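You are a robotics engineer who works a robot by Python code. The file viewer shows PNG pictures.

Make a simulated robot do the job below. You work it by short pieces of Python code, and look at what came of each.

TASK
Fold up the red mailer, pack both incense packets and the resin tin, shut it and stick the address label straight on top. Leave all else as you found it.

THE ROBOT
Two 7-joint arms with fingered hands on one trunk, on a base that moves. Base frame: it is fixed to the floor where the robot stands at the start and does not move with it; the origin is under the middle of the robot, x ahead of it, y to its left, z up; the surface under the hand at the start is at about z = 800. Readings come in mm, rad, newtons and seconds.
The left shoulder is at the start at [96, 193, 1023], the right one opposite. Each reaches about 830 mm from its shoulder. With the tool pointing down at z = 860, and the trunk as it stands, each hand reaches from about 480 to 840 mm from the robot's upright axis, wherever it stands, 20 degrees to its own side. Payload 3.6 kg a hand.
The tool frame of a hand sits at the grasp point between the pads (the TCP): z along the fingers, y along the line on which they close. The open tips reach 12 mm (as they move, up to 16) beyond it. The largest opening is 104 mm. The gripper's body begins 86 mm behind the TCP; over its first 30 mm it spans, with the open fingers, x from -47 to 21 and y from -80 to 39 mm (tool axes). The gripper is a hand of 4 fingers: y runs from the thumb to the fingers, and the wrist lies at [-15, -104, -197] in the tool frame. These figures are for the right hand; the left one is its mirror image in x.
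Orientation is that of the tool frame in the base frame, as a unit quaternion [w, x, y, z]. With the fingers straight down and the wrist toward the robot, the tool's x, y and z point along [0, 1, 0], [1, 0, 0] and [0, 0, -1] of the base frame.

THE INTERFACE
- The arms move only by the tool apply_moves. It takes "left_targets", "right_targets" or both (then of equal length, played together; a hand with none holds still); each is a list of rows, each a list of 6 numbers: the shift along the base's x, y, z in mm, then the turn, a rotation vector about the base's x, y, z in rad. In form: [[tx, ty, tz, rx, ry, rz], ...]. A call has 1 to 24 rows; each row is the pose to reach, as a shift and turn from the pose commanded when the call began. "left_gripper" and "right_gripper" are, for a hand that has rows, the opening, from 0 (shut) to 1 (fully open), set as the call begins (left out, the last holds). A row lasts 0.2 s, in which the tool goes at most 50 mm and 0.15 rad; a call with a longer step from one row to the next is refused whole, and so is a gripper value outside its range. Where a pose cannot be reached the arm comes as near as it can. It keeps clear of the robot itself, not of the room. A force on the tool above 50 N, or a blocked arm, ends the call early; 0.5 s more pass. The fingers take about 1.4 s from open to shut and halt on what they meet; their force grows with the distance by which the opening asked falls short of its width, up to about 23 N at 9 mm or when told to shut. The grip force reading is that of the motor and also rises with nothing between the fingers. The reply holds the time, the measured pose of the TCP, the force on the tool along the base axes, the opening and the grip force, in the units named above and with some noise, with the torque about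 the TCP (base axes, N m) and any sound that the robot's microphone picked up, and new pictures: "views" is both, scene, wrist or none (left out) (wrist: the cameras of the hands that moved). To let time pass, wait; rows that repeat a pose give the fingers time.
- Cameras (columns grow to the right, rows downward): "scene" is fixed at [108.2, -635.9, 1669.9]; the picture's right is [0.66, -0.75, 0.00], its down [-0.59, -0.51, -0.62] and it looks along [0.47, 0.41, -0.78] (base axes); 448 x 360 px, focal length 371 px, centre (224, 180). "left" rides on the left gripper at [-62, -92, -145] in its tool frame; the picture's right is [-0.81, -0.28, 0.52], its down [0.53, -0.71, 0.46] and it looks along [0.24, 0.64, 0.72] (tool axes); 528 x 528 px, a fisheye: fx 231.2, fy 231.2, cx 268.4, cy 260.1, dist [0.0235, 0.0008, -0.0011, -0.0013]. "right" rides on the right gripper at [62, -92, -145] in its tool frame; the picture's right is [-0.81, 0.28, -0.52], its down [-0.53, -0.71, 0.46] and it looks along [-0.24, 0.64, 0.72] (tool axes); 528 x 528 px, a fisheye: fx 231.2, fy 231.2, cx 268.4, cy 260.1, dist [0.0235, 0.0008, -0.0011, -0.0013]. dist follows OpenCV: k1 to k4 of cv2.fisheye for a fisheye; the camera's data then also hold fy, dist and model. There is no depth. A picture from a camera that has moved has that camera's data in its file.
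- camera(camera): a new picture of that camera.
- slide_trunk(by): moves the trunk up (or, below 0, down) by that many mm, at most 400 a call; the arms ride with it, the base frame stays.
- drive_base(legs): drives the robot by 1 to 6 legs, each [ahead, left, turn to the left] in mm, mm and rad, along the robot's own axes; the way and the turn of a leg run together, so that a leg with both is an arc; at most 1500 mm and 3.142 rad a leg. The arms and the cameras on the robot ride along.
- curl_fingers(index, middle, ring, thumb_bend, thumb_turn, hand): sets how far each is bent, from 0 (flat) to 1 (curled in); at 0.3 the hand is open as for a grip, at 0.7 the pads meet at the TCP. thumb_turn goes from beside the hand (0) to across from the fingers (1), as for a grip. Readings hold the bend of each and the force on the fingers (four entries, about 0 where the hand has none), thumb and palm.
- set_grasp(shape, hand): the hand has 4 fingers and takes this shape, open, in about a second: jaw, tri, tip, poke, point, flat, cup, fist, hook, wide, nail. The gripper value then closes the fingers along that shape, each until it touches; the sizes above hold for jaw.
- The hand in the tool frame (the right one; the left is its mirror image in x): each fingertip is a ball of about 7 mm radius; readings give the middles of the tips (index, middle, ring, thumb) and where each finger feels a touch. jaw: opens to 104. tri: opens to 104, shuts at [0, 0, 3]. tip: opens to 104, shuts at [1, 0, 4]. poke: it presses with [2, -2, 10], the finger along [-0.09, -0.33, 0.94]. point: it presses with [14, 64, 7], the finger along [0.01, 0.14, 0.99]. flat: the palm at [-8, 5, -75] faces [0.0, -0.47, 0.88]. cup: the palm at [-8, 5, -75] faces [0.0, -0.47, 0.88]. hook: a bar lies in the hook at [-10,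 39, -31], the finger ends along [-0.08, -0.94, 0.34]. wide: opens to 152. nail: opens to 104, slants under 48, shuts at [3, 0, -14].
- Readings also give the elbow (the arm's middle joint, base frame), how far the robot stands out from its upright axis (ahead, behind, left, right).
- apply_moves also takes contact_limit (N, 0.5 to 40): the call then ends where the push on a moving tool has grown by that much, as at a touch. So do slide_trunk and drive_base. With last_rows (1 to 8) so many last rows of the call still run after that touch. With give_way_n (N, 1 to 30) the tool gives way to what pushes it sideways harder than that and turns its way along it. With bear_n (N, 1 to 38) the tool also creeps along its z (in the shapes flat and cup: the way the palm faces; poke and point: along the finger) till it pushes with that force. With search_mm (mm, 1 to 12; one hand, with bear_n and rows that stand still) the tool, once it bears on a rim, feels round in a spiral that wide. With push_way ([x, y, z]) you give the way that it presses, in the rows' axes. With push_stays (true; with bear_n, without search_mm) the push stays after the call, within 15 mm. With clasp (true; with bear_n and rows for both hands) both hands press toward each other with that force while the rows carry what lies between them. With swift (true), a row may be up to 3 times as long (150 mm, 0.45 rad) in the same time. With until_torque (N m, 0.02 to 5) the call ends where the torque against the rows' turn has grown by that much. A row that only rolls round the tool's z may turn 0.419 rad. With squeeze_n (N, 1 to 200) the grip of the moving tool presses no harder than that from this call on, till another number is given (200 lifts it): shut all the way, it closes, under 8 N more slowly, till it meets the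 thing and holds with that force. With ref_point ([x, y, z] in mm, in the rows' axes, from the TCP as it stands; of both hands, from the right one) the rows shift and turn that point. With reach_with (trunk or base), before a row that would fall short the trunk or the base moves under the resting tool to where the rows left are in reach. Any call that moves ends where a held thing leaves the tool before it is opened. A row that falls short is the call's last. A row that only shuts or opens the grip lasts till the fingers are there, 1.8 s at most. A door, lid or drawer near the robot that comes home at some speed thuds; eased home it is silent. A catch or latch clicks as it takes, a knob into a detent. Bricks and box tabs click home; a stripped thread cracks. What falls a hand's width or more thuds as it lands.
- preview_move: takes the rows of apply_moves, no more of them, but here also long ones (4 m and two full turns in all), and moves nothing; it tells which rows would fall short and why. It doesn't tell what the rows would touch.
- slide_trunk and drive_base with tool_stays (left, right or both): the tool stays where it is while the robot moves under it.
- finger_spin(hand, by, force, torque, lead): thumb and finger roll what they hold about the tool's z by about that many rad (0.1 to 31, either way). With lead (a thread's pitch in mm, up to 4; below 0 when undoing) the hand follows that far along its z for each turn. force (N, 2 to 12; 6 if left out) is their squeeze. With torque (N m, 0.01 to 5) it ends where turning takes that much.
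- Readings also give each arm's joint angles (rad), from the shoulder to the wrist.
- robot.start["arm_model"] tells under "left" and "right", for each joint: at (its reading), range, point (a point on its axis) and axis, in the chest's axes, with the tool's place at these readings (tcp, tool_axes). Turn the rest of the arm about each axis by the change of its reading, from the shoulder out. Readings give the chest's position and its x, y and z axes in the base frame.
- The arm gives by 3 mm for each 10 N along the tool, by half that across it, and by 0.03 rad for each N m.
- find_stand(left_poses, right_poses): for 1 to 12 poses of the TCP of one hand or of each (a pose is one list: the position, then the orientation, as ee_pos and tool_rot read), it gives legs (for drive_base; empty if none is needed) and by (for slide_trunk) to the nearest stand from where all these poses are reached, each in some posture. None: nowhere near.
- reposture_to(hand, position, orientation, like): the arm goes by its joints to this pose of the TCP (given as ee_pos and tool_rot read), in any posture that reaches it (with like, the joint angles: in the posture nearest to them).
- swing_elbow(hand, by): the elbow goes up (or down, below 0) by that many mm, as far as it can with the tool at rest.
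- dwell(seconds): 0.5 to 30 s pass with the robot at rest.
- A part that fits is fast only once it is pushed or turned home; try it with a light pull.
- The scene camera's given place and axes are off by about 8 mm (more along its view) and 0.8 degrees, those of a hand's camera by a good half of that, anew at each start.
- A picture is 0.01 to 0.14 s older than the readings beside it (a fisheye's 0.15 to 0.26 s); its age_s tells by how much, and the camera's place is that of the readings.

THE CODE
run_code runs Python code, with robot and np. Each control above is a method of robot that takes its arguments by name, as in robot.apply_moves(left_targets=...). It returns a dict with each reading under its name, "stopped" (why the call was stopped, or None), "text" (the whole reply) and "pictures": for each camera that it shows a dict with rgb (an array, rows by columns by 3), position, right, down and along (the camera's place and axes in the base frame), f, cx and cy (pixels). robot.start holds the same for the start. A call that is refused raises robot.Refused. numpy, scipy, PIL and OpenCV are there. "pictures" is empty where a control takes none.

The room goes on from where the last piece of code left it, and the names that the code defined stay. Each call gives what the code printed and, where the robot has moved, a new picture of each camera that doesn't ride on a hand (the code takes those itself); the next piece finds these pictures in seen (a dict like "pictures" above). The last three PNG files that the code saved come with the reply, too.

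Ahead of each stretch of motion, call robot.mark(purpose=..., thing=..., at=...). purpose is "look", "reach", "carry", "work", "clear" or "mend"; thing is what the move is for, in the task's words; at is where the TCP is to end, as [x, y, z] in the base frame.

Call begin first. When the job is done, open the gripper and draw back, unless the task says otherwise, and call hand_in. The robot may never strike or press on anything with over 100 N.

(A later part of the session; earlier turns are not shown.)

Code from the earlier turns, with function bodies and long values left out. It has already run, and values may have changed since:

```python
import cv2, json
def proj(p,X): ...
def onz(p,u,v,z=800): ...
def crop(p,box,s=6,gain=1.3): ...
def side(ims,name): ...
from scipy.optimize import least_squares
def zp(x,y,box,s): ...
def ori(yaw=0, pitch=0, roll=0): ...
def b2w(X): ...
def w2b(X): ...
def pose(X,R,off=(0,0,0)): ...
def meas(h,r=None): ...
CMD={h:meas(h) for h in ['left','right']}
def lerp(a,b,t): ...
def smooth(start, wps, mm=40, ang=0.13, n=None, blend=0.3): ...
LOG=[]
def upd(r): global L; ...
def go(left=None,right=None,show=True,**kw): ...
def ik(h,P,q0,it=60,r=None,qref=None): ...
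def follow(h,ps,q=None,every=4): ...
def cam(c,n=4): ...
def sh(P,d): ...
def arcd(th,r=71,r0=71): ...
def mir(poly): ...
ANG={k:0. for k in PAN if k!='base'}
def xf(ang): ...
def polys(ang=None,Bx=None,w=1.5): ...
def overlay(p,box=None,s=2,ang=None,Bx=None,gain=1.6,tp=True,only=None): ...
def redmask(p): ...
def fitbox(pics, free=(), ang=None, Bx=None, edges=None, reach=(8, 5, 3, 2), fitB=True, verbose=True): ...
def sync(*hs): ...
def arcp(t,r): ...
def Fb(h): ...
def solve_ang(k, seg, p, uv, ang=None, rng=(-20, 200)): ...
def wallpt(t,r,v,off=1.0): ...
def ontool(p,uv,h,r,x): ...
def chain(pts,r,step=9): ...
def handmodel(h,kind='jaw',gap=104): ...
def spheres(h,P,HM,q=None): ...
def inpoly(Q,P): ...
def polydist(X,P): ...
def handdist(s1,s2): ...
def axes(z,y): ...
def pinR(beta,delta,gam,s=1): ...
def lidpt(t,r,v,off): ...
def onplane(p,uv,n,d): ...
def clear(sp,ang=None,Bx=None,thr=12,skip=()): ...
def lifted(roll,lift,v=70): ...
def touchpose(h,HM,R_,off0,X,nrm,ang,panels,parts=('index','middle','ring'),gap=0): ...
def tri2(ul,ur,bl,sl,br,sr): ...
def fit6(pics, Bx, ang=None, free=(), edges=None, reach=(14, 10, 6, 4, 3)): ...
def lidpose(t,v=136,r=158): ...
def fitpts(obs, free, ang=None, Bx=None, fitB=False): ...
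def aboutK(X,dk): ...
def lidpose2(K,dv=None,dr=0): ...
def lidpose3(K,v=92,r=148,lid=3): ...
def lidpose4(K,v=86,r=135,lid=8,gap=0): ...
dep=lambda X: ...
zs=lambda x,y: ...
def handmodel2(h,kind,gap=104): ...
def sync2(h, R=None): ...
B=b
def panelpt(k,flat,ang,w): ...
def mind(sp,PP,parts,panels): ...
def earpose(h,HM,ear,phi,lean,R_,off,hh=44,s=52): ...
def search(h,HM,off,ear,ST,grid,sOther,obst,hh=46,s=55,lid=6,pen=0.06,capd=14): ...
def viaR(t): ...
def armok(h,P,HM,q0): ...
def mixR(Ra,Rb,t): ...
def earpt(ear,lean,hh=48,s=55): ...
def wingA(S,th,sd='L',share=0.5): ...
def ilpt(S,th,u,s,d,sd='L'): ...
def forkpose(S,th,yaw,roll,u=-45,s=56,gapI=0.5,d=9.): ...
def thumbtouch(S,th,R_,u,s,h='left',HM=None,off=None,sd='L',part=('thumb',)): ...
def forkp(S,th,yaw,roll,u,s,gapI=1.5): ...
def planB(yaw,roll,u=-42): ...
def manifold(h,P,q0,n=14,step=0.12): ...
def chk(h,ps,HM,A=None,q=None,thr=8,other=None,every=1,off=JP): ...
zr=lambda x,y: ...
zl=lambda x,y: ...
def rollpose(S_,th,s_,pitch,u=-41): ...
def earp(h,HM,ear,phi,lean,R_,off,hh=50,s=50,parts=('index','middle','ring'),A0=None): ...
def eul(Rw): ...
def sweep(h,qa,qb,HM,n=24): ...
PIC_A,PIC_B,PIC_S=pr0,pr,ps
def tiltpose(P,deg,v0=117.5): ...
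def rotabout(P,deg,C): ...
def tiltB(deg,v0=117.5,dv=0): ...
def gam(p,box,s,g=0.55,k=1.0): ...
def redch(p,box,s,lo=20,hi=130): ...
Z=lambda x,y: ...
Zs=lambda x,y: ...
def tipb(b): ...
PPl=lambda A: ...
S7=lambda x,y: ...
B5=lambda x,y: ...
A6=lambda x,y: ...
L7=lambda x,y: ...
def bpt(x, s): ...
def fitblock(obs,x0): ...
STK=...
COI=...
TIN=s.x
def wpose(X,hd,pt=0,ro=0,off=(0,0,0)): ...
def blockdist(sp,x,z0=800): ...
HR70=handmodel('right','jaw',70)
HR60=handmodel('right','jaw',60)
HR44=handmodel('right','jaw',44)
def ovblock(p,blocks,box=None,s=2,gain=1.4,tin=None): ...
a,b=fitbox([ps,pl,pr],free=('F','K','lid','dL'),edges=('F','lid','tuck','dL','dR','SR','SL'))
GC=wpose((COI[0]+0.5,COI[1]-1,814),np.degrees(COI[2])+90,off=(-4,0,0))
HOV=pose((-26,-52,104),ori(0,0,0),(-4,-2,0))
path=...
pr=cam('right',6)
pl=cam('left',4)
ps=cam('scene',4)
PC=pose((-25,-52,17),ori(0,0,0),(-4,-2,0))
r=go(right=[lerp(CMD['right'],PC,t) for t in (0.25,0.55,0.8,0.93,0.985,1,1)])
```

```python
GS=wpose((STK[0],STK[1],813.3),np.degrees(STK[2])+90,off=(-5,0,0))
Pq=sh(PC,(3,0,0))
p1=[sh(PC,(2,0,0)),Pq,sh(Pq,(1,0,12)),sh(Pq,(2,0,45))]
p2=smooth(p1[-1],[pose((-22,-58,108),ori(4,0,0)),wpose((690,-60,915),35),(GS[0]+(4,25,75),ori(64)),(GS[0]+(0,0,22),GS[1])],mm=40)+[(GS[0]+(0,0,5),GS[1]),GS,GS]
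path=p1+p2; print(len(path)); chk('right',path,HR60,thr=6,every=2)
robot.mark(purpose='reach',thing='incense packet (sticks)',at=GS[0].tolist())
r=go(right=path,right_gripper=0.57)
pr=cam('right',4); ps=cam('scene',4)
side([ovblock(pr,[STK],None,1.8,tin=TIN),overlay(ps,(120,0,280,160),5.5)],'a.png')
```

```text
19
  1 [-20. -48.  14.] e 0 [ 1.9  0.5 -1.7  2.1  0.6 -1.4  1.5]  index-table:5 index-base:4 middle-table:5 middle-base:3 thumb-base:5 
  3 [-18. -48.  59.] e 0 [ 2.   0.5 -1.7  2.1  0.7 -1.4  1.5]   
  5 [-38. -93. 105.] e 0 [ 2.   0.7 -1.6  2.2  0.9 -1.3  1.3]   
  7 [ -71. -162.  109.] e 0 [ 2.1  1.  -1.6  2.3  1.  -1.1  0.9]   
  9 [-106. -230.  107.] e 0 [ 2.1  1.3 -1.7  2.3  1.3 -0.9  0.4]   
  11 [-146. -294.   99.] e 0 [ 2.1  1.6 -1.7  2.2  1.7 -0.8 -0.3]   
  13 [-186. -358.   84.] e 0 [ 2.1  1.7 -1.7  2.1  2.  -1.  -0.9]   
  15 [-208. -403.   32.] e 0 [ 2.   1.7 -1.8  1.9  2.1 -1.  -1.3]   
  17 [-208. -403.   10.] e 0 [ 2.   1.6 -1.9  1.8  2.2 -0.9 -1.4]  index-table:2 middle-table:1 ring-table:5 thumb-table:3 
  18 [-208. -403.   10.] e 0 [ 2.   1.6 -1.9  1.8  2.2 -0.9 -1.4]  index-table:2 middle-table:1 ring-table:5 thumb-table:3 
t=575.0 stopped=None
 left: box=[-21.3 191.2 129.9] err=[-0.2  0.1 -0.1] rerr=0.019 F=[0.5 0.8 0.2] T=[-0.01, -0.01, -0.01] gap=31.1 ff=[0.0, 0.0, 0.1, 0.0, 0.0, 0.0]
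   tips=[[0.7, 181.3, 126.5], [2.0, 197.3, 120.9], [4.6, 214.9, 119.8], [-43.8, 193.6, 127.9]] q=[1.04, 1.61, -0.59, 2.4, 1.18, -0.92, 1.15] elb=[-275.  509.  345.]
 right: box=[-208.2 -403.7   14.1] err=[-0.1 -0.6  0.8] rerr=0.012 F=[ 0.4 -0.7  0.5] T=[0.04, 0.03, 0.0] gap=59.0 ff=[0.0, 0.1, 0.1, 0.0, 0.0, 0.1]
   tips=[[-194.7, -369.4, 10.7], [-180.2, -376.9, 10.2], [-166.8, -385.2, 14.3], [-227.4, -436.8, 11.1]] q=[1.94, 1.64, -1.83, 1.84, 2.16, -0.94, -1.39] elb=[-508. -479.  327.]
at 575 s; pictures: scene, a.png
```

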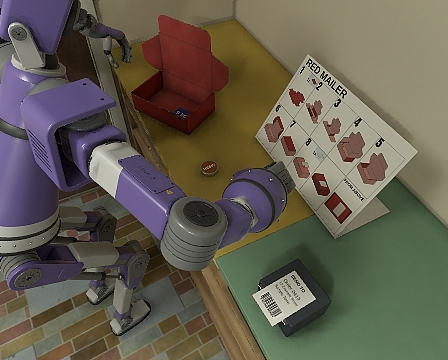

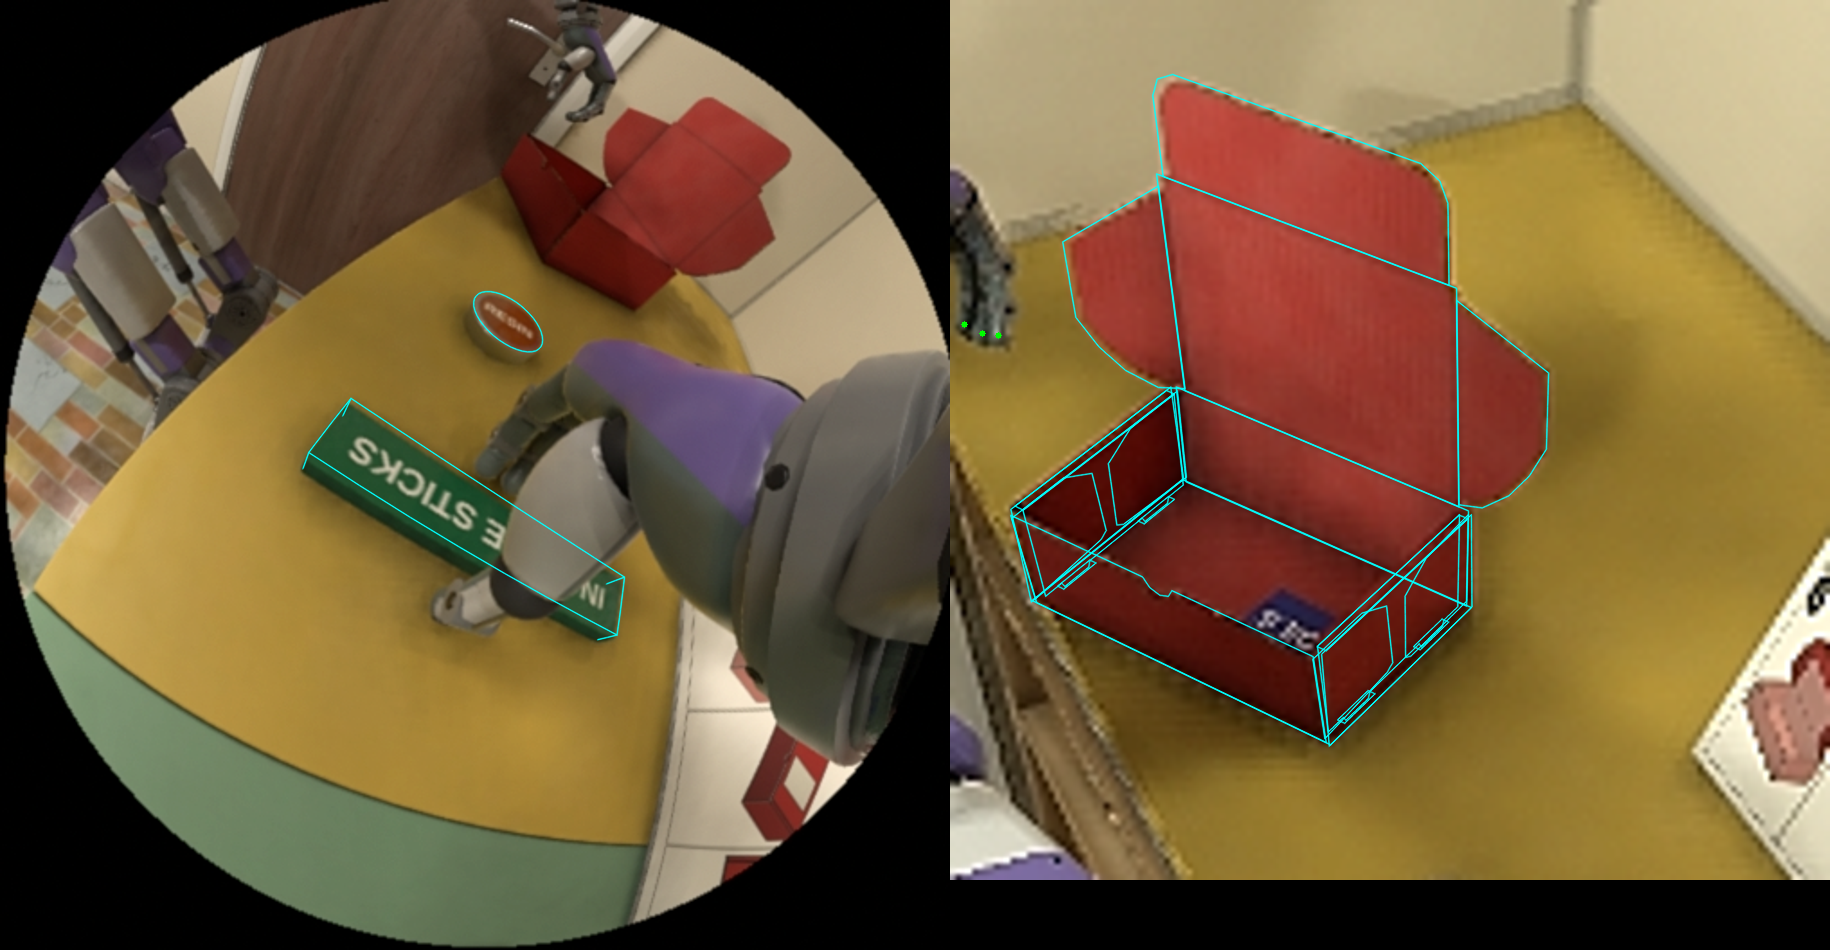

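```python
robot.mark(purpose='reach',thing='incense packet (sticks)',at=GS[0].tolist())
r=go(right=[GS],right_gripper=0.15,squeeze_n=10)
t=r['right_touch']; 
if 28<r['right_finger_gap']<38:
    HOV=pose((17,0,104),ori(0,0,0),(-5,0,0))
    path=[sh(GS,(0,0,10)),sh(GS,(0,0,32))]+smooth(sh(GS,(0,0,32)),[wpose((625,-220,895),60),wpose((700,-20,925),28),pose((5,-45,116),ori(4,0,0)),HOV],mm=40)
    chk('right',path,HR44,thr=8,every=3)
    robot.mark(purpose='carry',thing='incense packet (sticks)',at=pose((21,0,16.5),ori(0,0,0))[0].tolist())
    r=go(right=path+[HOV])
    pr=cam('right',5); pl=cam('left',4)
    side([overlay(pr,None,1.9),overlay(pl,(250,100,528,400),3.2)],'a.png')
```

```text
t=576.3 stopped=None
 left: box=[-21.3 191.2 129.9] err=[-0.2  0.1 -0.1] rerr=0.019 F=[ 0.5 -0.1 -0.2] T=[0.01, 0.02, 0.0] gap=31.1 ff=[0.1, 0.1, 0.1, 0.0, 0.1, 0.0]
   tips=[[0.7, 181.3, 126.5], [2.0, 197.3, 120.9], [4.6, 214.9, 119.8], [-43.8, 193.6, 127.9]] q=[1.04, 1.61, -0.59, 2.4, 1.18, -0.92, 1.15] elb=[-275.  509.  345.]
 right: box=[-208.3 -403.6   14. ] err=[-0.2 -0.4  0.7] rerr=0.010 F=[ 0.2 -0.   0. ] T=[-0.03, 0.01, 0.02] gap=30.9 ff=[5.2, 2.2, 1.8, 0.0, 9.0, 0.0]
   tips=[[-202.8, -381.8, 9.6], [-188.3, -389.8, 9.8], [-173.8, -398.8, 14.0], [-221.6, -424.9, 11.1]] q=[1.94, 1.64, -1.83, 1.84, 2.16, -0.94, -1.39] elb=[-511. -473.  327.]
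 | left_mean force: [0.09, -0.06, 0.01]
 | right_mean force: [0.23, 0.2, 0.44]
 | right_touch: [[6.2, 17.4, 4.7], [-11.4, 16.3, 4.1], [-26.7, 14.4, 0.2], [0.7, -19.0, 3.3]]
  2 [-194. -380.   68.] e 0 [ 2.   1.7 -1.7  2.   2.1 -1.  -1.1]   
  5 [-142. -288.  103.] e 0 [ 2.   1.5 -1.6  2.3  1.6 -0.9 -0.2]   
  8 [ -86. -191.  116.] e 0 [ 2.1  1.2 -1.6  2.4  1.1 -1.   0.7]   
  11 [-27. -96. 117.] e 0 [ 2.1  0.7 -1.6  2.2  0.9 -1.3  1.2]   
  14 [ 17.   5. 101.] e 0 [ 2.   0.3 -1.6  1.9  0.9 -1.5  1.5]  middle-lid:5 
t=579.9 stopped=None
 left: box=[-21.5 191.  129.9] err=[-0.4 -0.2 -0.1] rerr=0.019 F=[-0.7 -0.2 -0.1] T=[0.0, 0.02, 0.01] gap=31.1 ff=[0.0, 0.0, 0.1, 0.1, 0.0, 0.0]
   tips=[[0.6, 181.1, 126.5], [1.9, 197.1, 120.9], [4.5, 214.6, 119.8], [-43.9, 193.3, 127.9]] q=[1.03, 1.61, -0.59, 2.4, 1.18, -0.92, 1.15] elb=[-275.  509.  345.]
 right: box=[ 15.3   5.1 102.6] err=[-1.7  0.1 -1.4] rerr=0.017 F=[ 0.7 -0.3  0. ] T=[-0.01, -0.01, 0.0] gap=30.7 ff=[5.2, 2.7, 2.0, 0.0, 9.7, 0.0]
   tips=[[36.5, 11.7, 98.7], [35.8, -5.7, 98.8], [36.9, -22.2, 102.3], [-9.8, 4.4, 99.6]] q=[2.06, 0.28, -1.64, 1.91, 0.87, -1.42, 1.49] elb=[-159. -292.  319.]
 | right_touch: [[5.9, 16.5, 4.3], [-11.0, 16.9, 4.1], [-27.3, 16.4, 1.1], [-0.6, -19.0, 2.7]]
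at 580 s; pictures: scene, a.png
```

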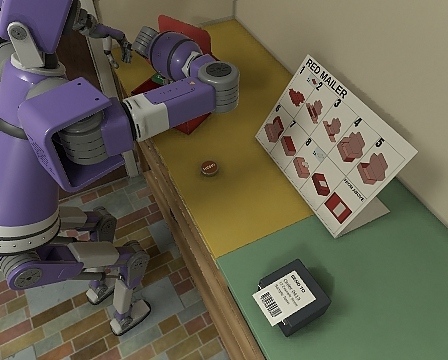

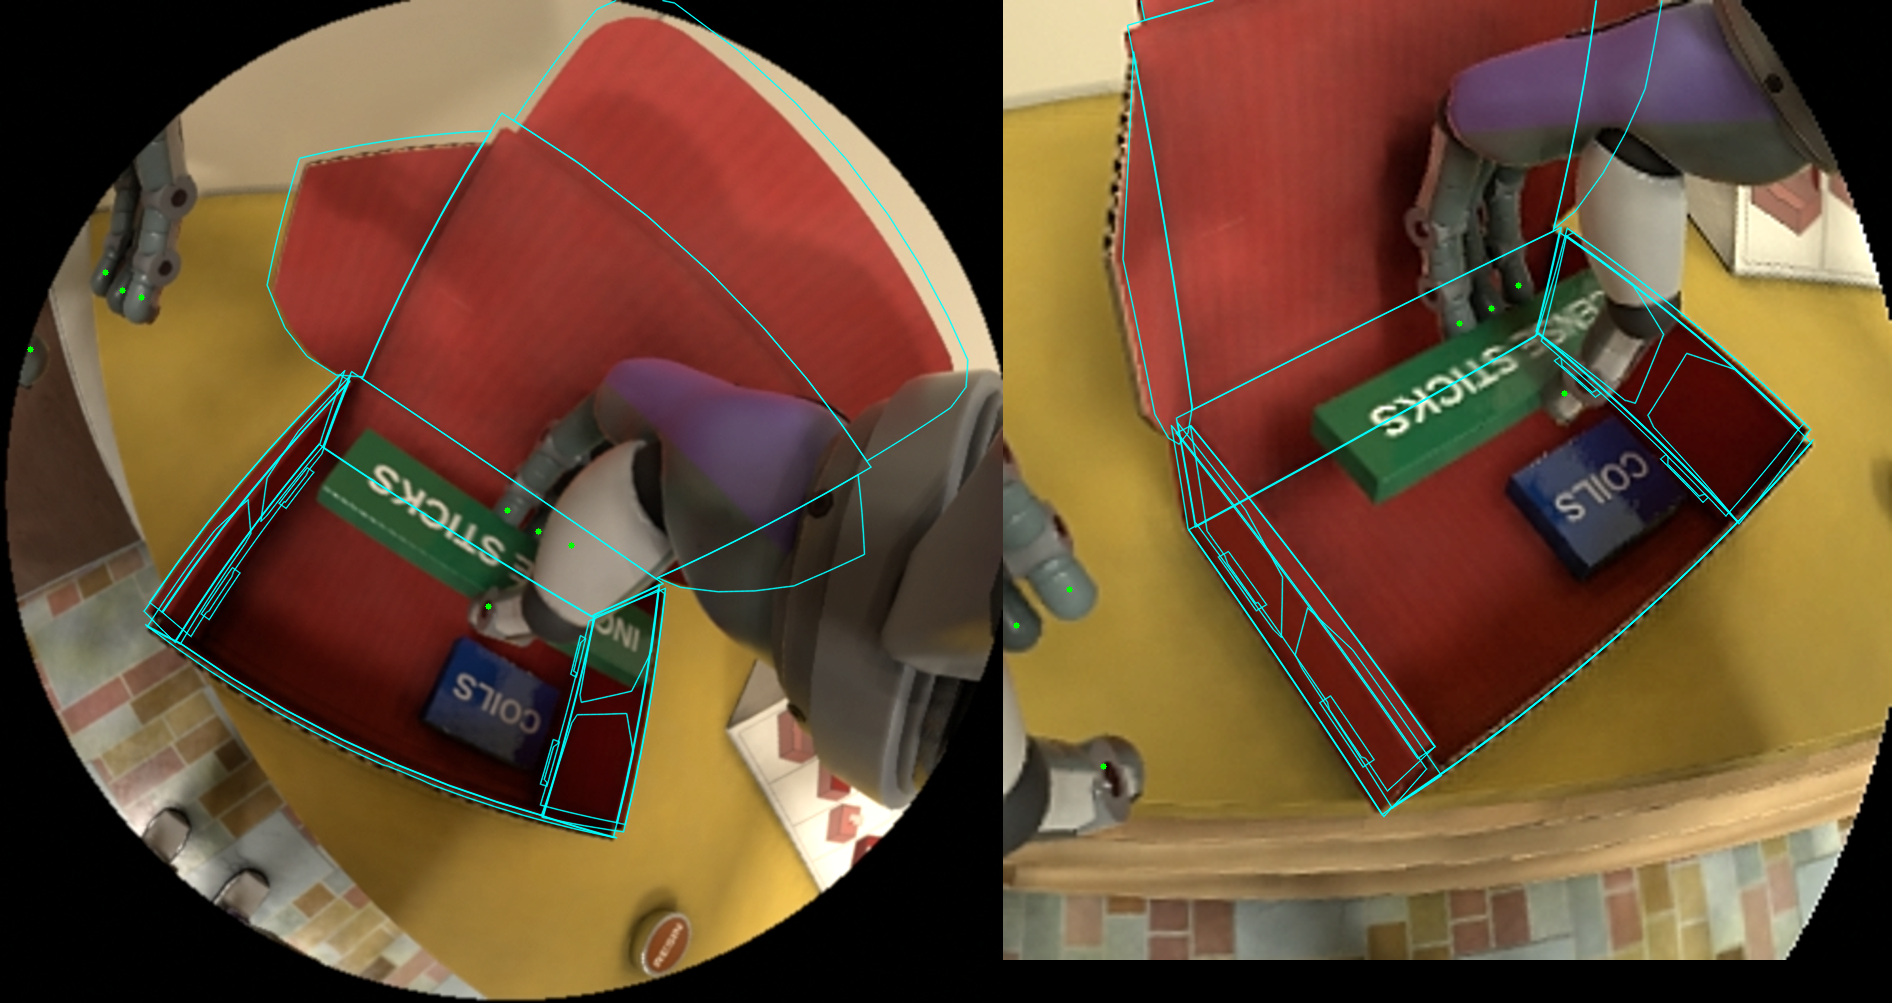

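```python
PS=pose((22.5,0,17),ori(0,0,0),(-5,-1.3,0))
robot.mark(purpose='carry',thing='incense packet (sticks)',at=PS[0].tolist())
H0=CMD['right']
r=go(right=[sh(lerp(H0,PS,0.25),(-1,0,0)),sh(lerp(H0,PS,0.55),(-1,0,0))]+[lerp(H0,PS,t) for t in (0.8,0.93,0.985,1,1)])
if abs(r['right_contact_force'][2])<6:
    robot.mark(purpose='clear',thing='incense packet (sticks)',at=sh(PS,(-12,-5,70))[0].tolist())
    r=go(right=[sh(PS,(-1.5,0,0)),sh(PS,(-2.5,0,0)),sh(PS,(-3,0,12)),sh(PS,(-8,0,42)),sh(PS,(-16,-8,74))],right_gripper=0.41,show=False); print(r['stopped'])
    GT=wpose((TIN[0]-0.5,TIN[1],814.5),85,off=(-2,0,0))
    path=smooth(CMD['right'],[pose((-25,-60,118),ori(18,0,0)),wpose((662,-30,905),62),(GT[0]+(2,8,52),ori(83)),(GT[0]+(0,0,22),GT[1])],mm=38,ang=0.135)+[(GT[0]+(0,0,5),GT[1]),GT,GT]
    print(len(path)); chk('right',path,HR70,thr=6,every=3)
    robot.mark(purpose='reach',thing='resin tin',at=GT[0].tolist())
    r=go(right=path,right_gripper=0.72)
    pr=cam('right',4); pl=cam('left',4)
    side([ovblock(pr,[],None,1.8,tin=TIN),overlay(pl,(250,100,528,400),3.2)],'a.png')
```

```text
t=581.4 stopped=None
 left: box=[-22.6 190.6 131.4] err=[-1.5 -0.5  1.4] rerr=0.018 F=[-0.6  0.1  0.3] T=[0.0, -0.01, 0.0] gap=31.1 ff=[0.0, 0.0, 0.0, 0.0, 0.0, 0.0]
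   tips=[[-0.6, 180.7, 128.1], [0.7, 196.7, 122.5], [3.3, 214.3, 121.4], [-45.1, 193.0, 129.4]] q=[1.03, 1.61, -0.59, 2.4, 1.18, -0.92, 1.15] elb=[-275.  509.  345.]
 right: box=[23.4  6.1 23. ] err=[-0.4  1.1  6. ] rerr=0.016 F=[-4.2 -0.7 14.2] T=[-0.06, -0.1, 0.0] gap=30.5 ff=[5.7, 7.6, 1.4, 0.0, 12.5, 0.0]
   tips=[[44.7, 12.7, 19.3], [43.5, -4.5, 18.9], [44.0, -20.1, 22.7], [-1.0, 6.3, 19.2]] q=[1.92, 0.26, -1.74, 1.82, 0.69, -1.3, 1.52] elb=[-161. -284.  273.]
 | right_touch: [[5.7, 15.9, 3.1], [-10.8, 14.7, 3.1], [-26.9, 15.2, 0.1], [0.2, -20.0, 2.9]]
at 581 s; pictures: scene
```

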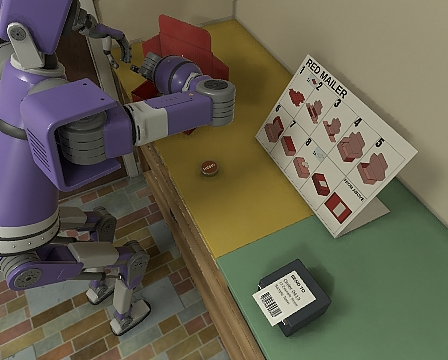

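```python
pr=cam('right',8); pl=cam('left',8)
side([gam(pr,(130,180,380,400),3.8,0.7,1.3),gam(pl,(320,170,500,350),5,0.7,1.3)],'a.png')
```

```text
at 581 s; pictures: a.png
```

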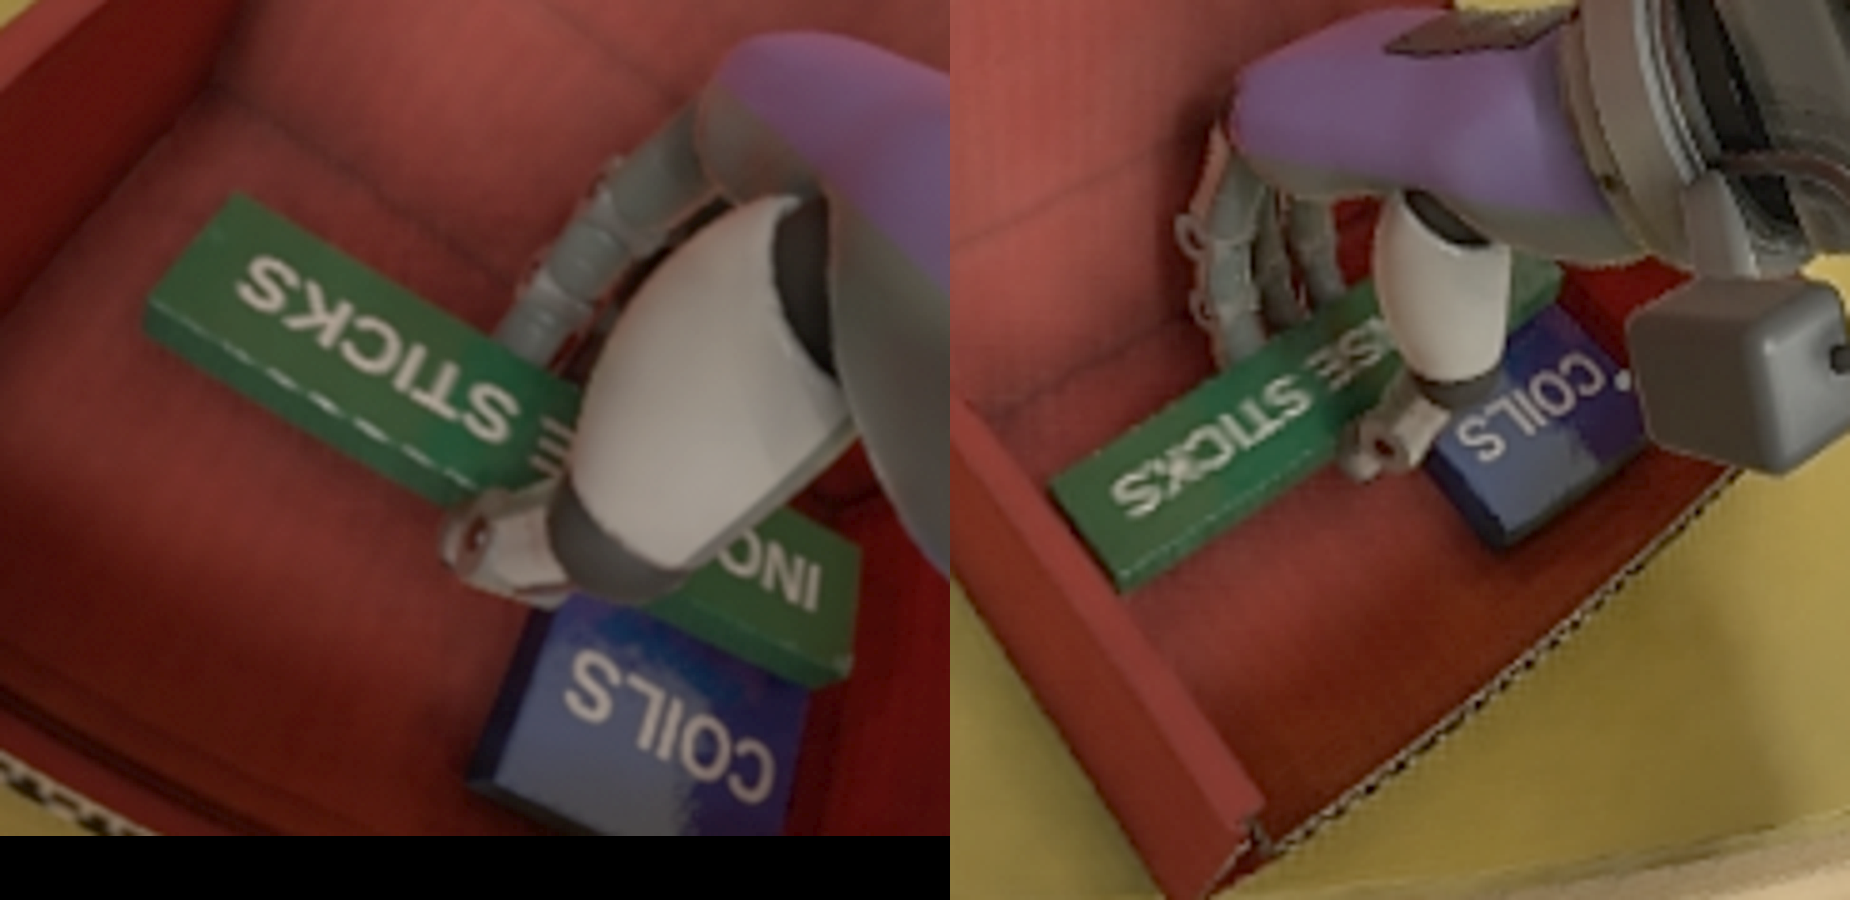

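```python
R38=lambda x,y:zp(x,y,(130,180,380,400),3.8); L5=lambda x,y:zp(x-950,y,(320,170,500,350),5)
def tri_(obs):
    s=least_squares(lambda X:np.concatenate([proj(p,X)-uv for p,uv in obs]),b2w((0,0,15))); return w2b(s.x).round(1),np.abs(s.fun).max().round(1)
print('stick L back',tri_([(pr,R38(238,190)),(pl,L5(1050,482))]))
print('stick L front',tri_([(pr,R38(146,295)),(pl,L5(1120,572))]))
print('stick R front',tri_([(pr,R38(852,662)),(pl,L5(1562,270))]))
print('coil L front',tri_([(pr,R38(492,782)),(pl,L5(1503,522))]))
for nm,p_,uv,w in [('coil L front',pr,R38(492,782),18.3),('coil L back~',pr,R38(560,605),18.3),('coil R edge',pr,R38(808,690),18.3),('coil R edge2',pr,R38(800,830),18.3),('coil Lfront l',pl,L5(1503,522),18.3),('coil R back l',pl,L5(1553,305),18.3),('coil L l',pl,L5(1432,440),18.3),('stick R back',pr,R38(862,548),33)]:
    print(nm,w2b(onz(p_,*uv,800+w)).round(1))
```

```text
stick L back (array([40.7, 83.4, 13.8]), np.float64(0.0))
stick L front (array([ 6. , 84.8, 16.1]), np.float64(0.8))
stick R front (array([ -1.7, -72.7,  45.8]), np.float64(0.3))
coil L front (array([-43.3, -17.7,  10.8]), np.float64(2.1))
coil L front [-45.9 -13.7  18.3]
coil L back~ [ -6.9 -16.   18.3]
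coil R edge [  2.4 -88.8  18.3]
coil R edge2 [-31.8 -94.   18.3]
coil Lfront l [-41.4 -12.8  18.3]
coil R back l [  1.2 -86.7  18.3]
coil L l [-10.7 -13.9  18.3]
stick R back [ 37.3 -86.6  33. ]
at 581 s; pictures: none, as the robot has not moved
```

```python
PS2=pose((27,0,17.3),ori(4,5,0),(-5,-1.3,0))
robot.mark(purpose='mend',thing='incense packet (sticks), resting on the edge of the coils',at=PS2[0].tolist())
r=go(right=[sh(PS,(0,0,8)),sh(lerp(PS,PS2,0.6),(0,0,11)),sh(PS2,(0,0,10)),sh(PS2,(0,0,5)),sh(PS2,(0,0,1)),PS2,PS2])
pr=cam('right',6); pl=cam('left',6)
side([gam(pr,(130,180,380,400),3.8,0.7,1.3),gam(pl,(320,170,500,350),5,0.7,1.3)],'a.png')
```

```text
t=583.0 stopped=None
 left: box=[-22.3 190.5 131.2] err=[-1.2 -0.7  1.2] rerr=0.018 F=[-1.   0.1 -0.4] T=[0.02, 0.0, 0.01] gap=31.1 ff=[0.1, 0.0, 0.0, 0.0, 0.0, 0.0]
   tips=[[-0.3, 180.6, 127.9], [1.0, 196.6, 122.3], [3.6, 214.2, 121.2], [-44.8, 192.8, 129.2]] q=[1.03, 1.61, -0.59, 2.4, 1.17, -0.92, 1.15] elb=[-275.  509.  345.]
 right: box=[27.4  6.3 23. ] err=[-0.6  1.2  5.6] rerr=0.011 F=[-2.3 -0.7 11.2] T=[0.02, -0.06, -0.02] gap=30.7 ff=[6.3, 6.4, 1.9, 0.0, 11.6, 0.1]
   tips=[[48.4, 14.3, 21.1], [50.0, -2.9, 21.0], [49.6, -18.5, 24.5], [3.4, 4.9, 17.2]] q=[1.92, 0.29, -1.78, 1.85, 0.57, -1.25, 1.52] elb=[-168. -293.  274.]
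 | right_touch: [[6.6, 15.2, 2.8], [-10.6, 14.6, 3.7], [-27.5, 14.4, -0.4], [-0.2, -20.7, 2.8]]
at 583 s; pictures: scene, a.png
```

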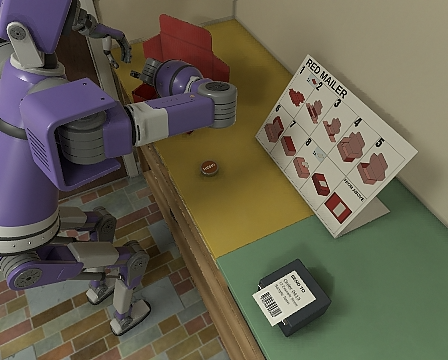

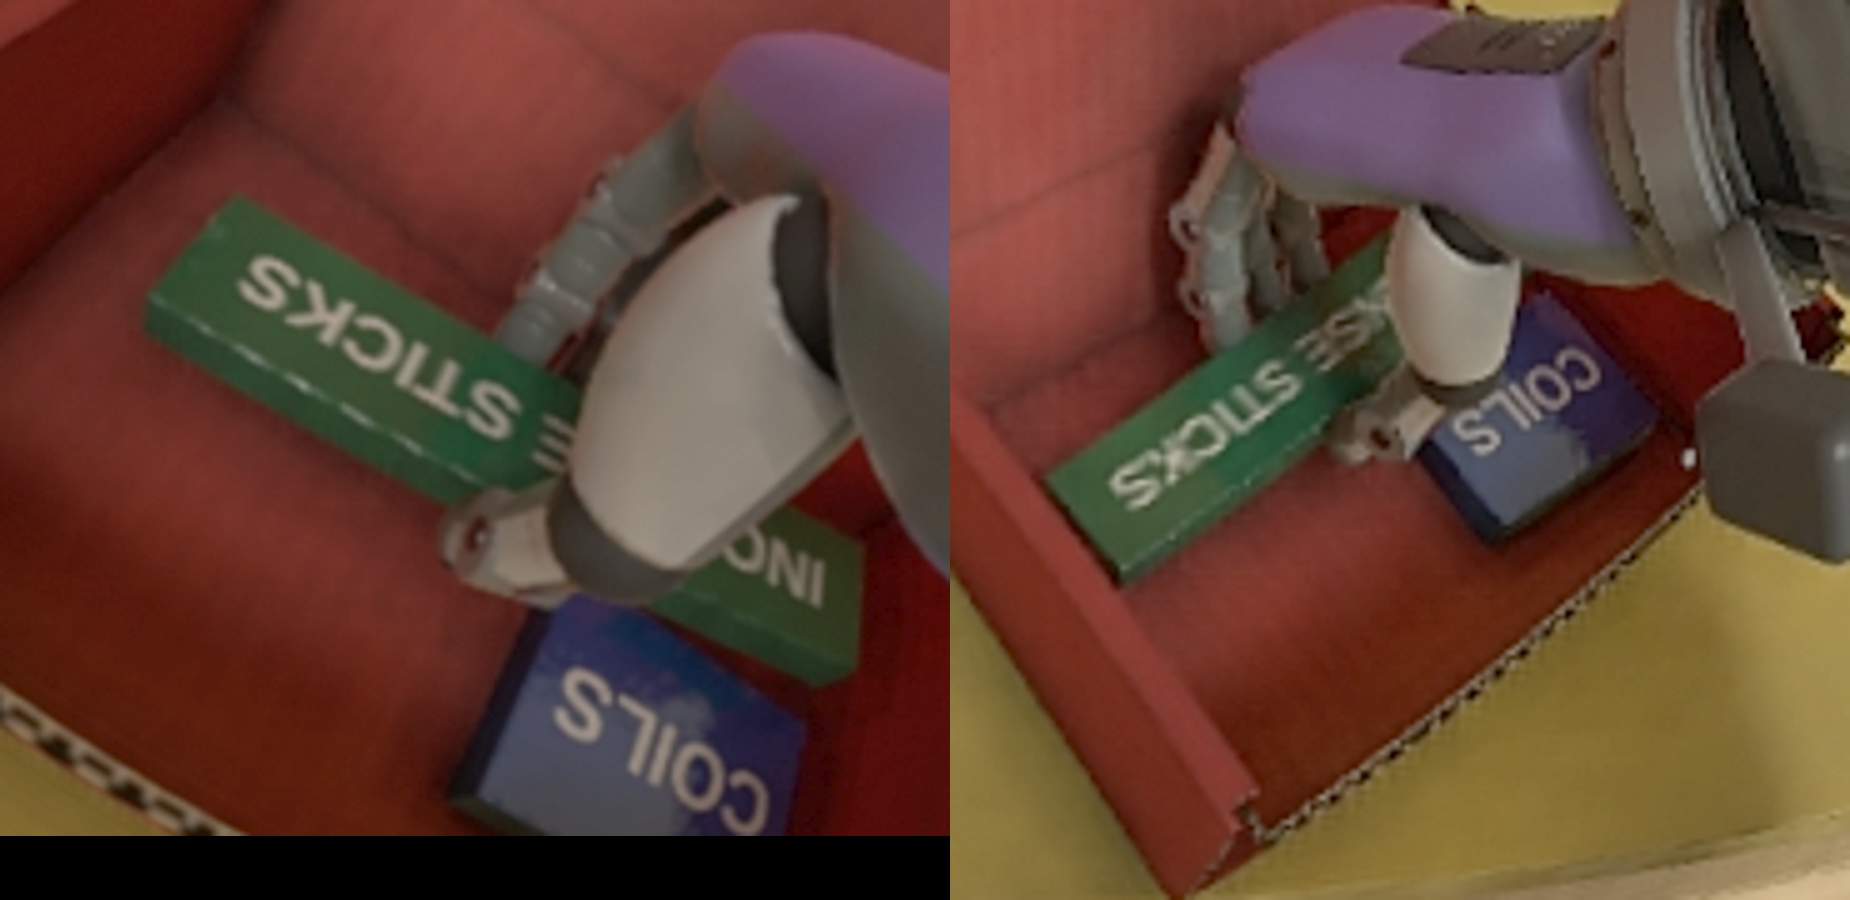

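```python
PS3=pose((35,0,21.5),ori(2,17,0),(-5,-1.3,0))
robot.mark(purpose='mend',thing='incense packet (sticks), resting on the edge of the coils',at=PS3[0].tolist())
Pa=pose((27,0,27),ori(4,7,0),(-5,-1.3,0)); Pb=pose((29,0,29),ori(3,12,0),(-5,-1.3,0)); Pc=pose((33,0,30),ori(2,17,0),(-5,-1.3,0))
r=go(right=[Pa,Pb,Pc,sh(PS3,(0,0,7)),sh(PS3,(0,0,3)),PS3,PS3,PS3])
pr=cam('right',6); pl=cam('left',6)
side([gam(pr,(130,180,380,400),3.8,0.7,1.3),gam(pl,(320,170,500,350),5,0.7,1.3)],'a.png')
```

```text
t=584.7 stopped=None
 left: box=[-20.2 191.7 130.3] err=[0.9 0.5 0.3] rerr=0.018 F=[ 0.3 -0.6 -0.1] T=[0.01, 0.0, -0.04] gap=31.1 ff=[0.0, 0.0, 0.1, 0.0, 0.0, 0.0]
   tips=[[1.8, 181.8, 127.0], [3.1, 197.8, 121.4], [5.7, 215.4, 120.3], [-42.7, 194.0, 128.3]] q=[1.03, 1.61, -0.6, 2.4, 1.17, -0.92, 1.15] elb=[-278.  509.  348.]
 right: box=[36.9  5.4 22. ] err=[0.8 0.4 0.1] rerr=0.015 F=[ 0.6 -0.5  1.7] T=[0.03, 0.05, -0.02] gap=30.4 ff=[5.9, 2.5, 1.9, 0.0, 11.0, 0.1]
   tips=[[58.1, 12.8, 24.5], [59.1, -4.5, 24.4], [58.4, -20.8, 27.9], [13.9, 3.0, 12.0]] q=[1.86, 0.29, -1.84, 1.91, 0.26, -1.32, 1.68] elb=[-174. -293.  257.]
 | left_mean force: [0.34, 0.27, -0.25]
 | right_mean force: [0.4, -0.76, 1.86]
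 | right_touch: [[5.7, 16.0, 3.4], [-10.3, 16.0, 4.4], [-27.3, 14.7, -0.1], [-0.5, -21.6, 4.4]]
at 585 s; pictures: scene, a.png
```

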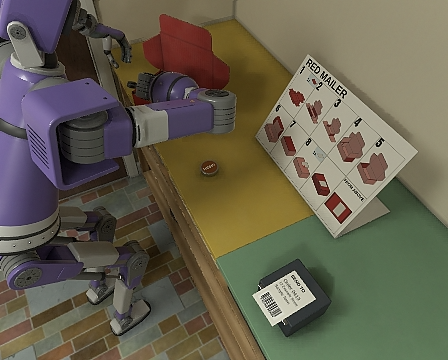

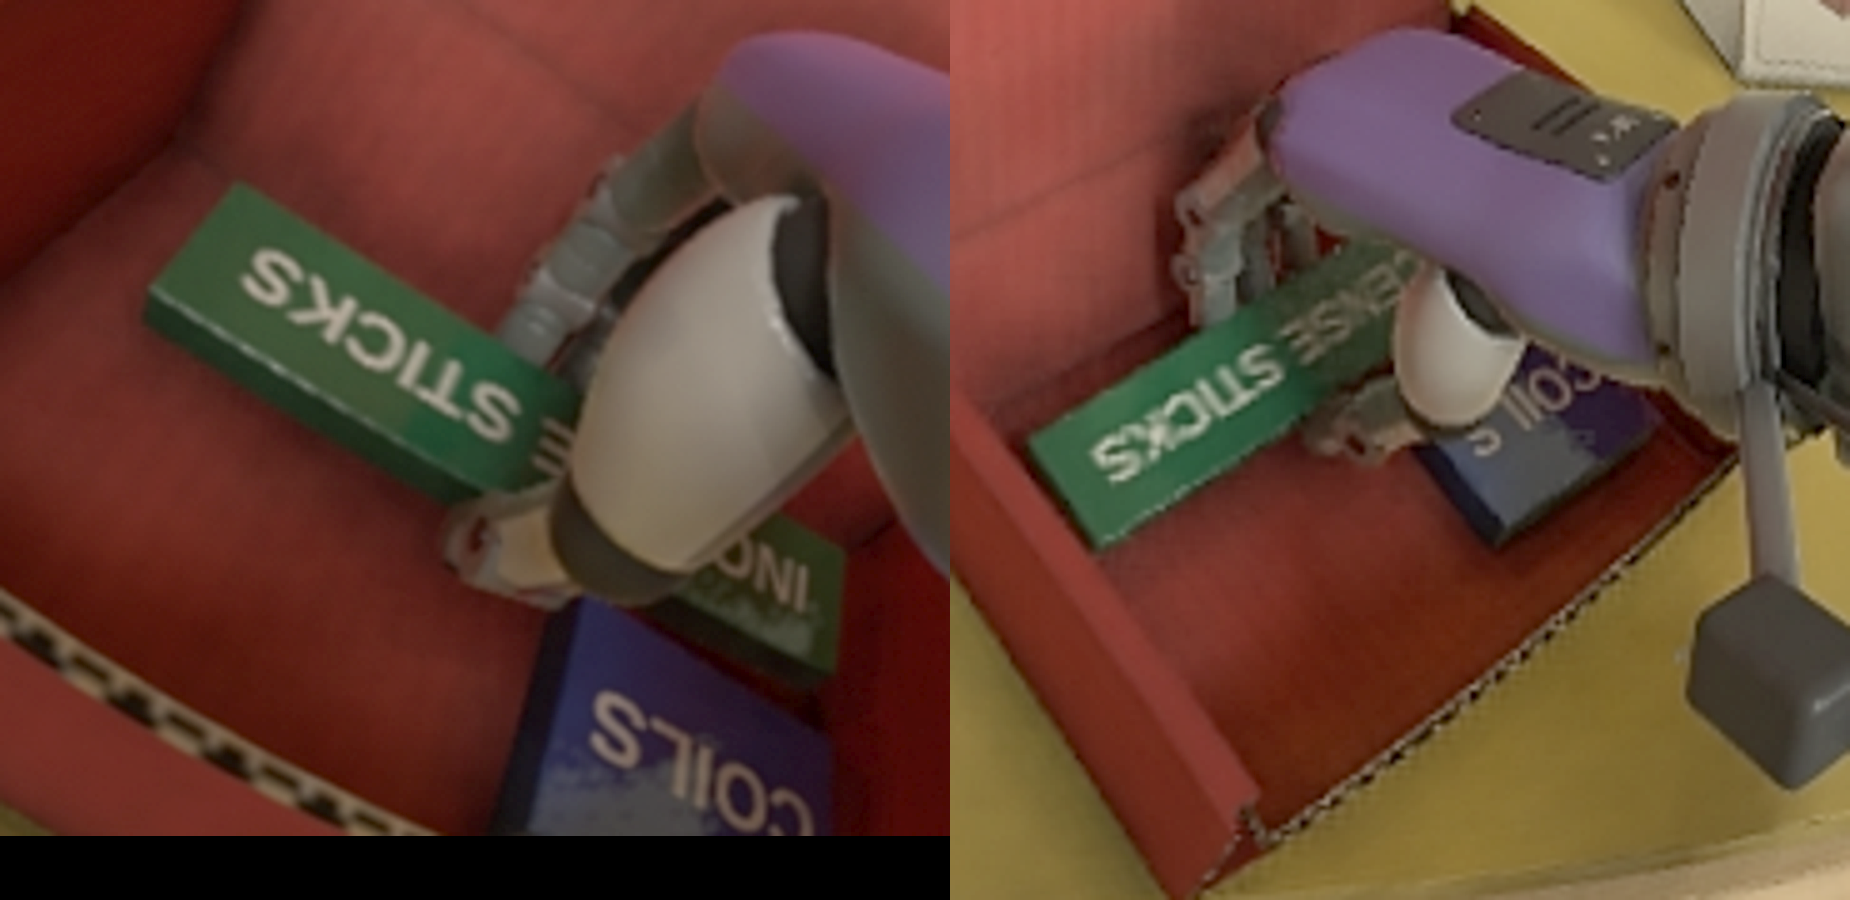

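```python
robot.mark(purpose='clear',thing='incense packet (sticks)',at=sh(PS3,(-25,-8,70))[0].tolist())
r=go(right=[sh(PS3,(-1.5,0,0)),sh(PS3,(-3,0,0.5)),sh(PS3,(-4,0,4)),sh(PS3,(-7,0,18)),sh(PS3,(-15,0,45)),pose((8,-5,92),ori(4,12,0))],right_gripper=0.41,show=False); print(r['stopped'])
GT=wpose((TIN[0]-0.5,TIN[1],814.5),85,off=(-2,0,0))
path=smooth(CMD['right'],[pose((-25,-60,120),ori(20,6,0)),wpose((662,-30,905),62),(GT[0]+(2,8,52),ori(83)),(GT[0]+(0,0,22),GT[1])],mm=38,ang=0.135)+[(GT[0]+(0,0,5),GT[1]),GT,GT]
print(len(path)); chk('right',path,HR70,thr=6,every=3)
robot.mark(purpose='reach',thing='resin tin',at=GT[0].tolist())
r=go(right=path,right_gripper=0.72)
pr=cam('right',4); pl=cam('left',6); ps=cam('scene',5)
a,b=fitbox([ps],edges=('F','lid','tuck','dL','dR','SR','SL'),free=('lid',)); a,b=fitbox([pl],edges=('F','lid','tuck','dR','SR','SL'),free=('lid',))
side([ovblock(pr,[],None,1.8,tin=TIN),overlay(pl,(250,100,528,400),3.2,a,b)],'a.png')
```

```text
None
13
  2 [-42. -81. 113.] e 0 [ 2.1  0.8 -1.7  2.3  0.9 -1.   1.1]   
  5 [-102. -160.  102.] e 0 [ 2.3  1.1 -1.9  2.3  1.4 -0.7  0.1]   
  8 [-155. -241.   65.] e 0 [ 2.2  1.4 -1.9  2.2  1.9 -0.9 -0.9]   
  11 [-164. -257.   11.] e 0 [ 2.1  1.3 -2.   2.1  2.  -0.8 -1.1]  index-table:3 middle-table:2 thumb-table:4 
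  12 [-164. -257.   11.] e 0 [ 2.1  1.3 -2.   2.1  2.  -0.8 -1.1]  index-table:3 middle-table:2 thumb-table:4 
t=589.0 stopped=None
 left: box=[-20.3 191.6 130.1] err=[0.9 0.4 0.1] rerr=0.019 F=[-0.5  0.6  0.7] T=[-0.02, -0.05, -0.04] gap=31.1 ff=[0.0, 0.1, 0.0, 0.1, 0.0, 0.0]
   tips=[[1.8, 181.7, 126.7], [3.1, 197.7, 121.1], [5.7, 215.2, 120.0], [-42.7, 193.9, 128.1]] q=[1.03, 1.61, -0.6, 2.4, 1.16, -0.92, 1.15] elb=[-277.  508.  347.]
 right: box=[-162.5 -258.6   14.3] err=[ 1.1 -1.7 -0.2] rerr=0.011 F=[ 0.3 -0.1 -0.1] T=[-0.02, 0.0, -0.01] gap=74.4 ff=[0.0, 0.0, 0.0, 0.0, 0.2, 0.0]
   tips=[[-158.3, -214.4, 10.7], [-141.3, -217.0, 9.6], [-124.9, -220.7, 12.4], [-172.2, -303.4, 10.9]] q=[2.02, 1.32, -1.92, 2.05, 1.96, -0.82, -1.12] elb=[-412. -477.  324.]
n [226] med 0.13 B [751.1221 160.1291 800.       0.1425] {'lid': np.float64(0.9)}
n [223] med 0.36 B [754.9914 161.0948 800.       0.1529] {'lid': np.float64(3.5)}
at 589 s; pictures: scene, a.png
```

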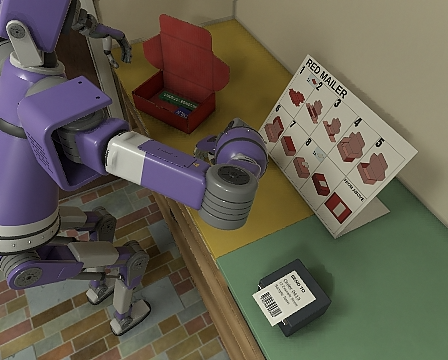

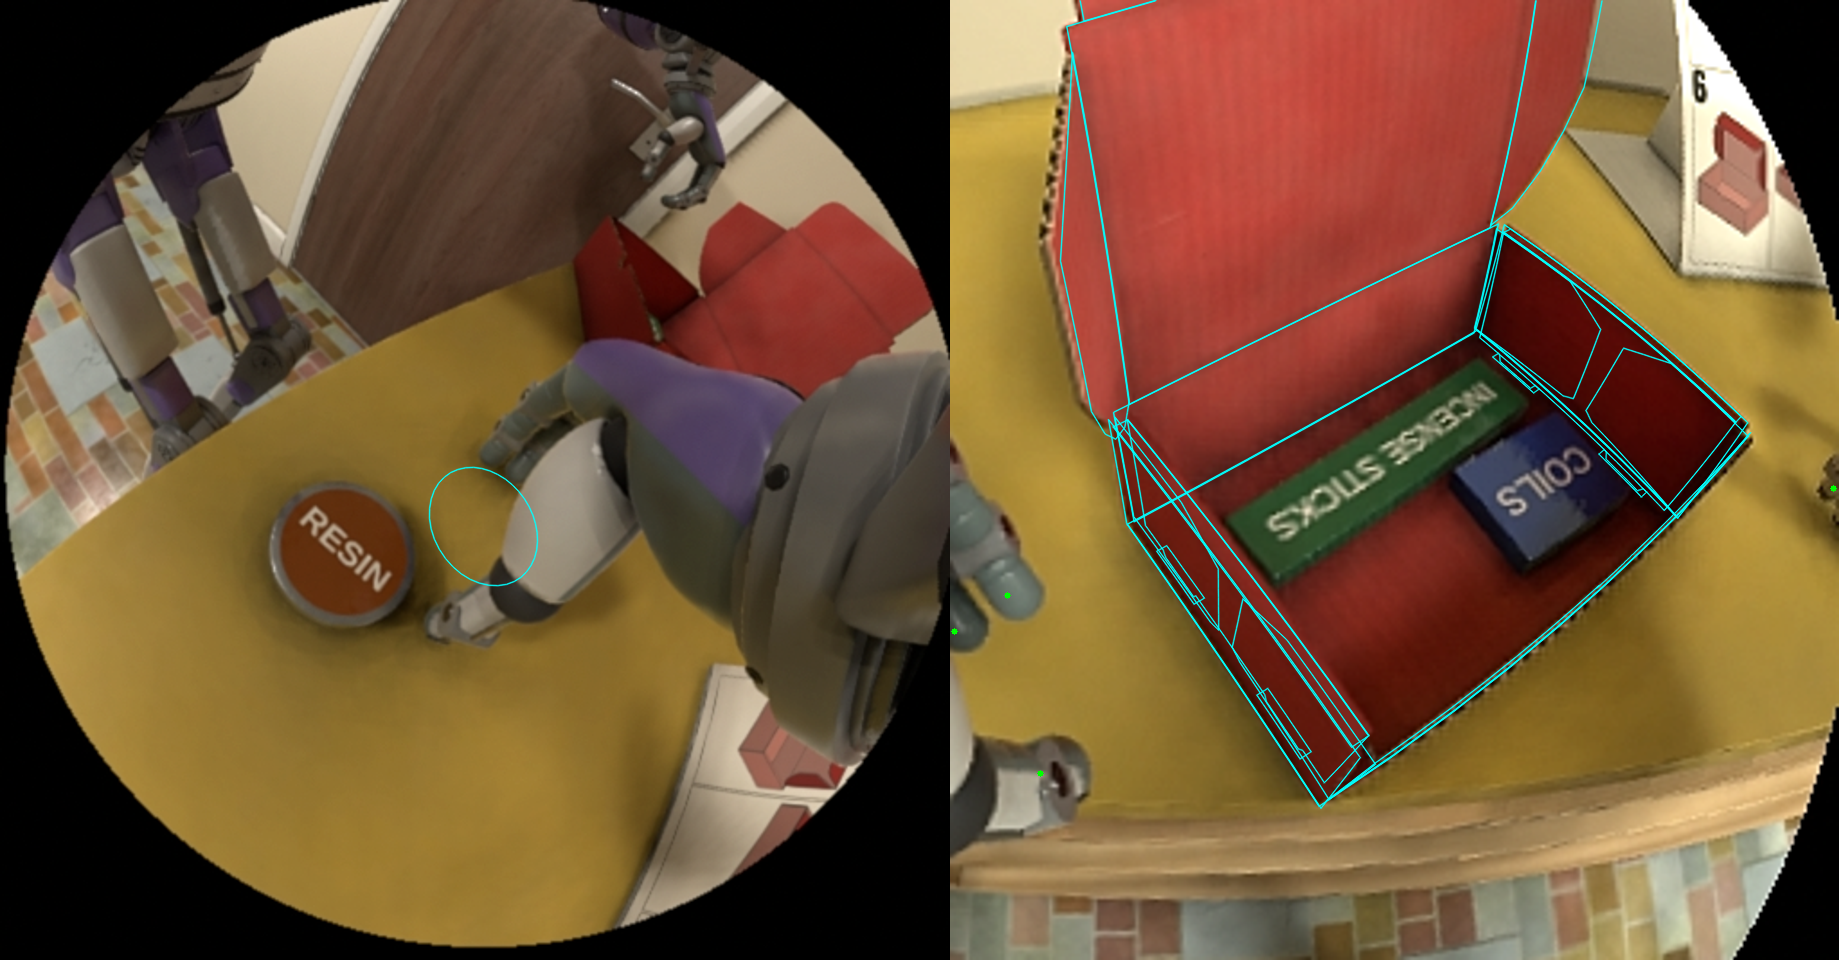

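```python
pr=cam('right',6)
im=pr['rgb'].astype(float)
m_=((im[...,0]>1.9*im[...,1])&(im[...,0]>60)&(im[...,0]>3*im[...,2])).astype(np.uint8); m_[:255]=0; m_[:,240:]=0
cs,_=cv2.findContours(m_,cv2.RETR_EXTERNAL,cv2.CHAIN_APPROX_NONE); c=max(cs,key=cv2.contourArea)[:,0]
for z in (814,817,820):
    Q=np.array([onz(pr,u,v,z)[:2] for u,v in c.astype(float)]); s=least_squares(lambda x:np.linalg.norm(Q-x[:2],axis=1)-x[2],[*Q.mean(0),24]); print(z,s.x.round(1),s.fun.std().round(2),'tool',((np.r_[s.x[:2],z]-meas('right')[0])@meas('right')[1]).round(1))
im=PIC_A['rgb'].astype(float); m_=((im[...,0]>1.9*im[...,1])&(im[...,0]>50)&(im[...,0]>3*im[...,2])).astype(np.uint8); m_[:355]=0
cs,_=cv2.findContours(m_,cv2.RETR_EXTERNAL,cv2.CHAIN_APPROX_NONE); c0=max([x for x in cs if 290<x[:,0,0].mean()<360],key=cv2.contourArea)[:,0]
Q=np.array([onz(PIC_A,u,v,817)[:2] for u,v in c0.astype(float)]); s0=least_squares(lambda x:np.linalg.norm(Q-x[:2],axis=1)-x[2],[*Q.mean(0),24]); print('before',s0.x.round(1))
print(LOG[-1]['text'][-400:])
side([crop(pr,(130,240,300,380),6,1.5)],'a.png')
```

```text
814 [ 577.6 -157.5   23. ] 0.26 tool [ 46.7 -41.7   0.9]
817 [ 577.3 -158.7   22.5] 0.26 tool [ 47.  -42.9  -2.1]
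820 [ 577.  -159.8   22. ] 0.25 tool [ 47.2 -44.1  -5.1]
before [ 631.9 -105.4   13.7]
-1.918, 2.047, 1.962, -0.822, -1.119]
right_elbow: [414.9, -373.6, 1124.2]
right joints allow a turn about the tool's z of: [1.396, -2.967]
trunk travel left (down, up): [-371.0, 166.0]
robot x, y, heading: [265.8, 121.7, -0.063]
stands out: [476.0, 267.0, 572.0, 558.0]
chest position: [325.1, 119.2, 1150.1]
chest axes: [[0.8627, -0.0537, -0.5028], [0.0621, 0.9981, 0.0], [0.5018, -0.0313, 0.8644]]
at 589 s; pictures: a.png
```

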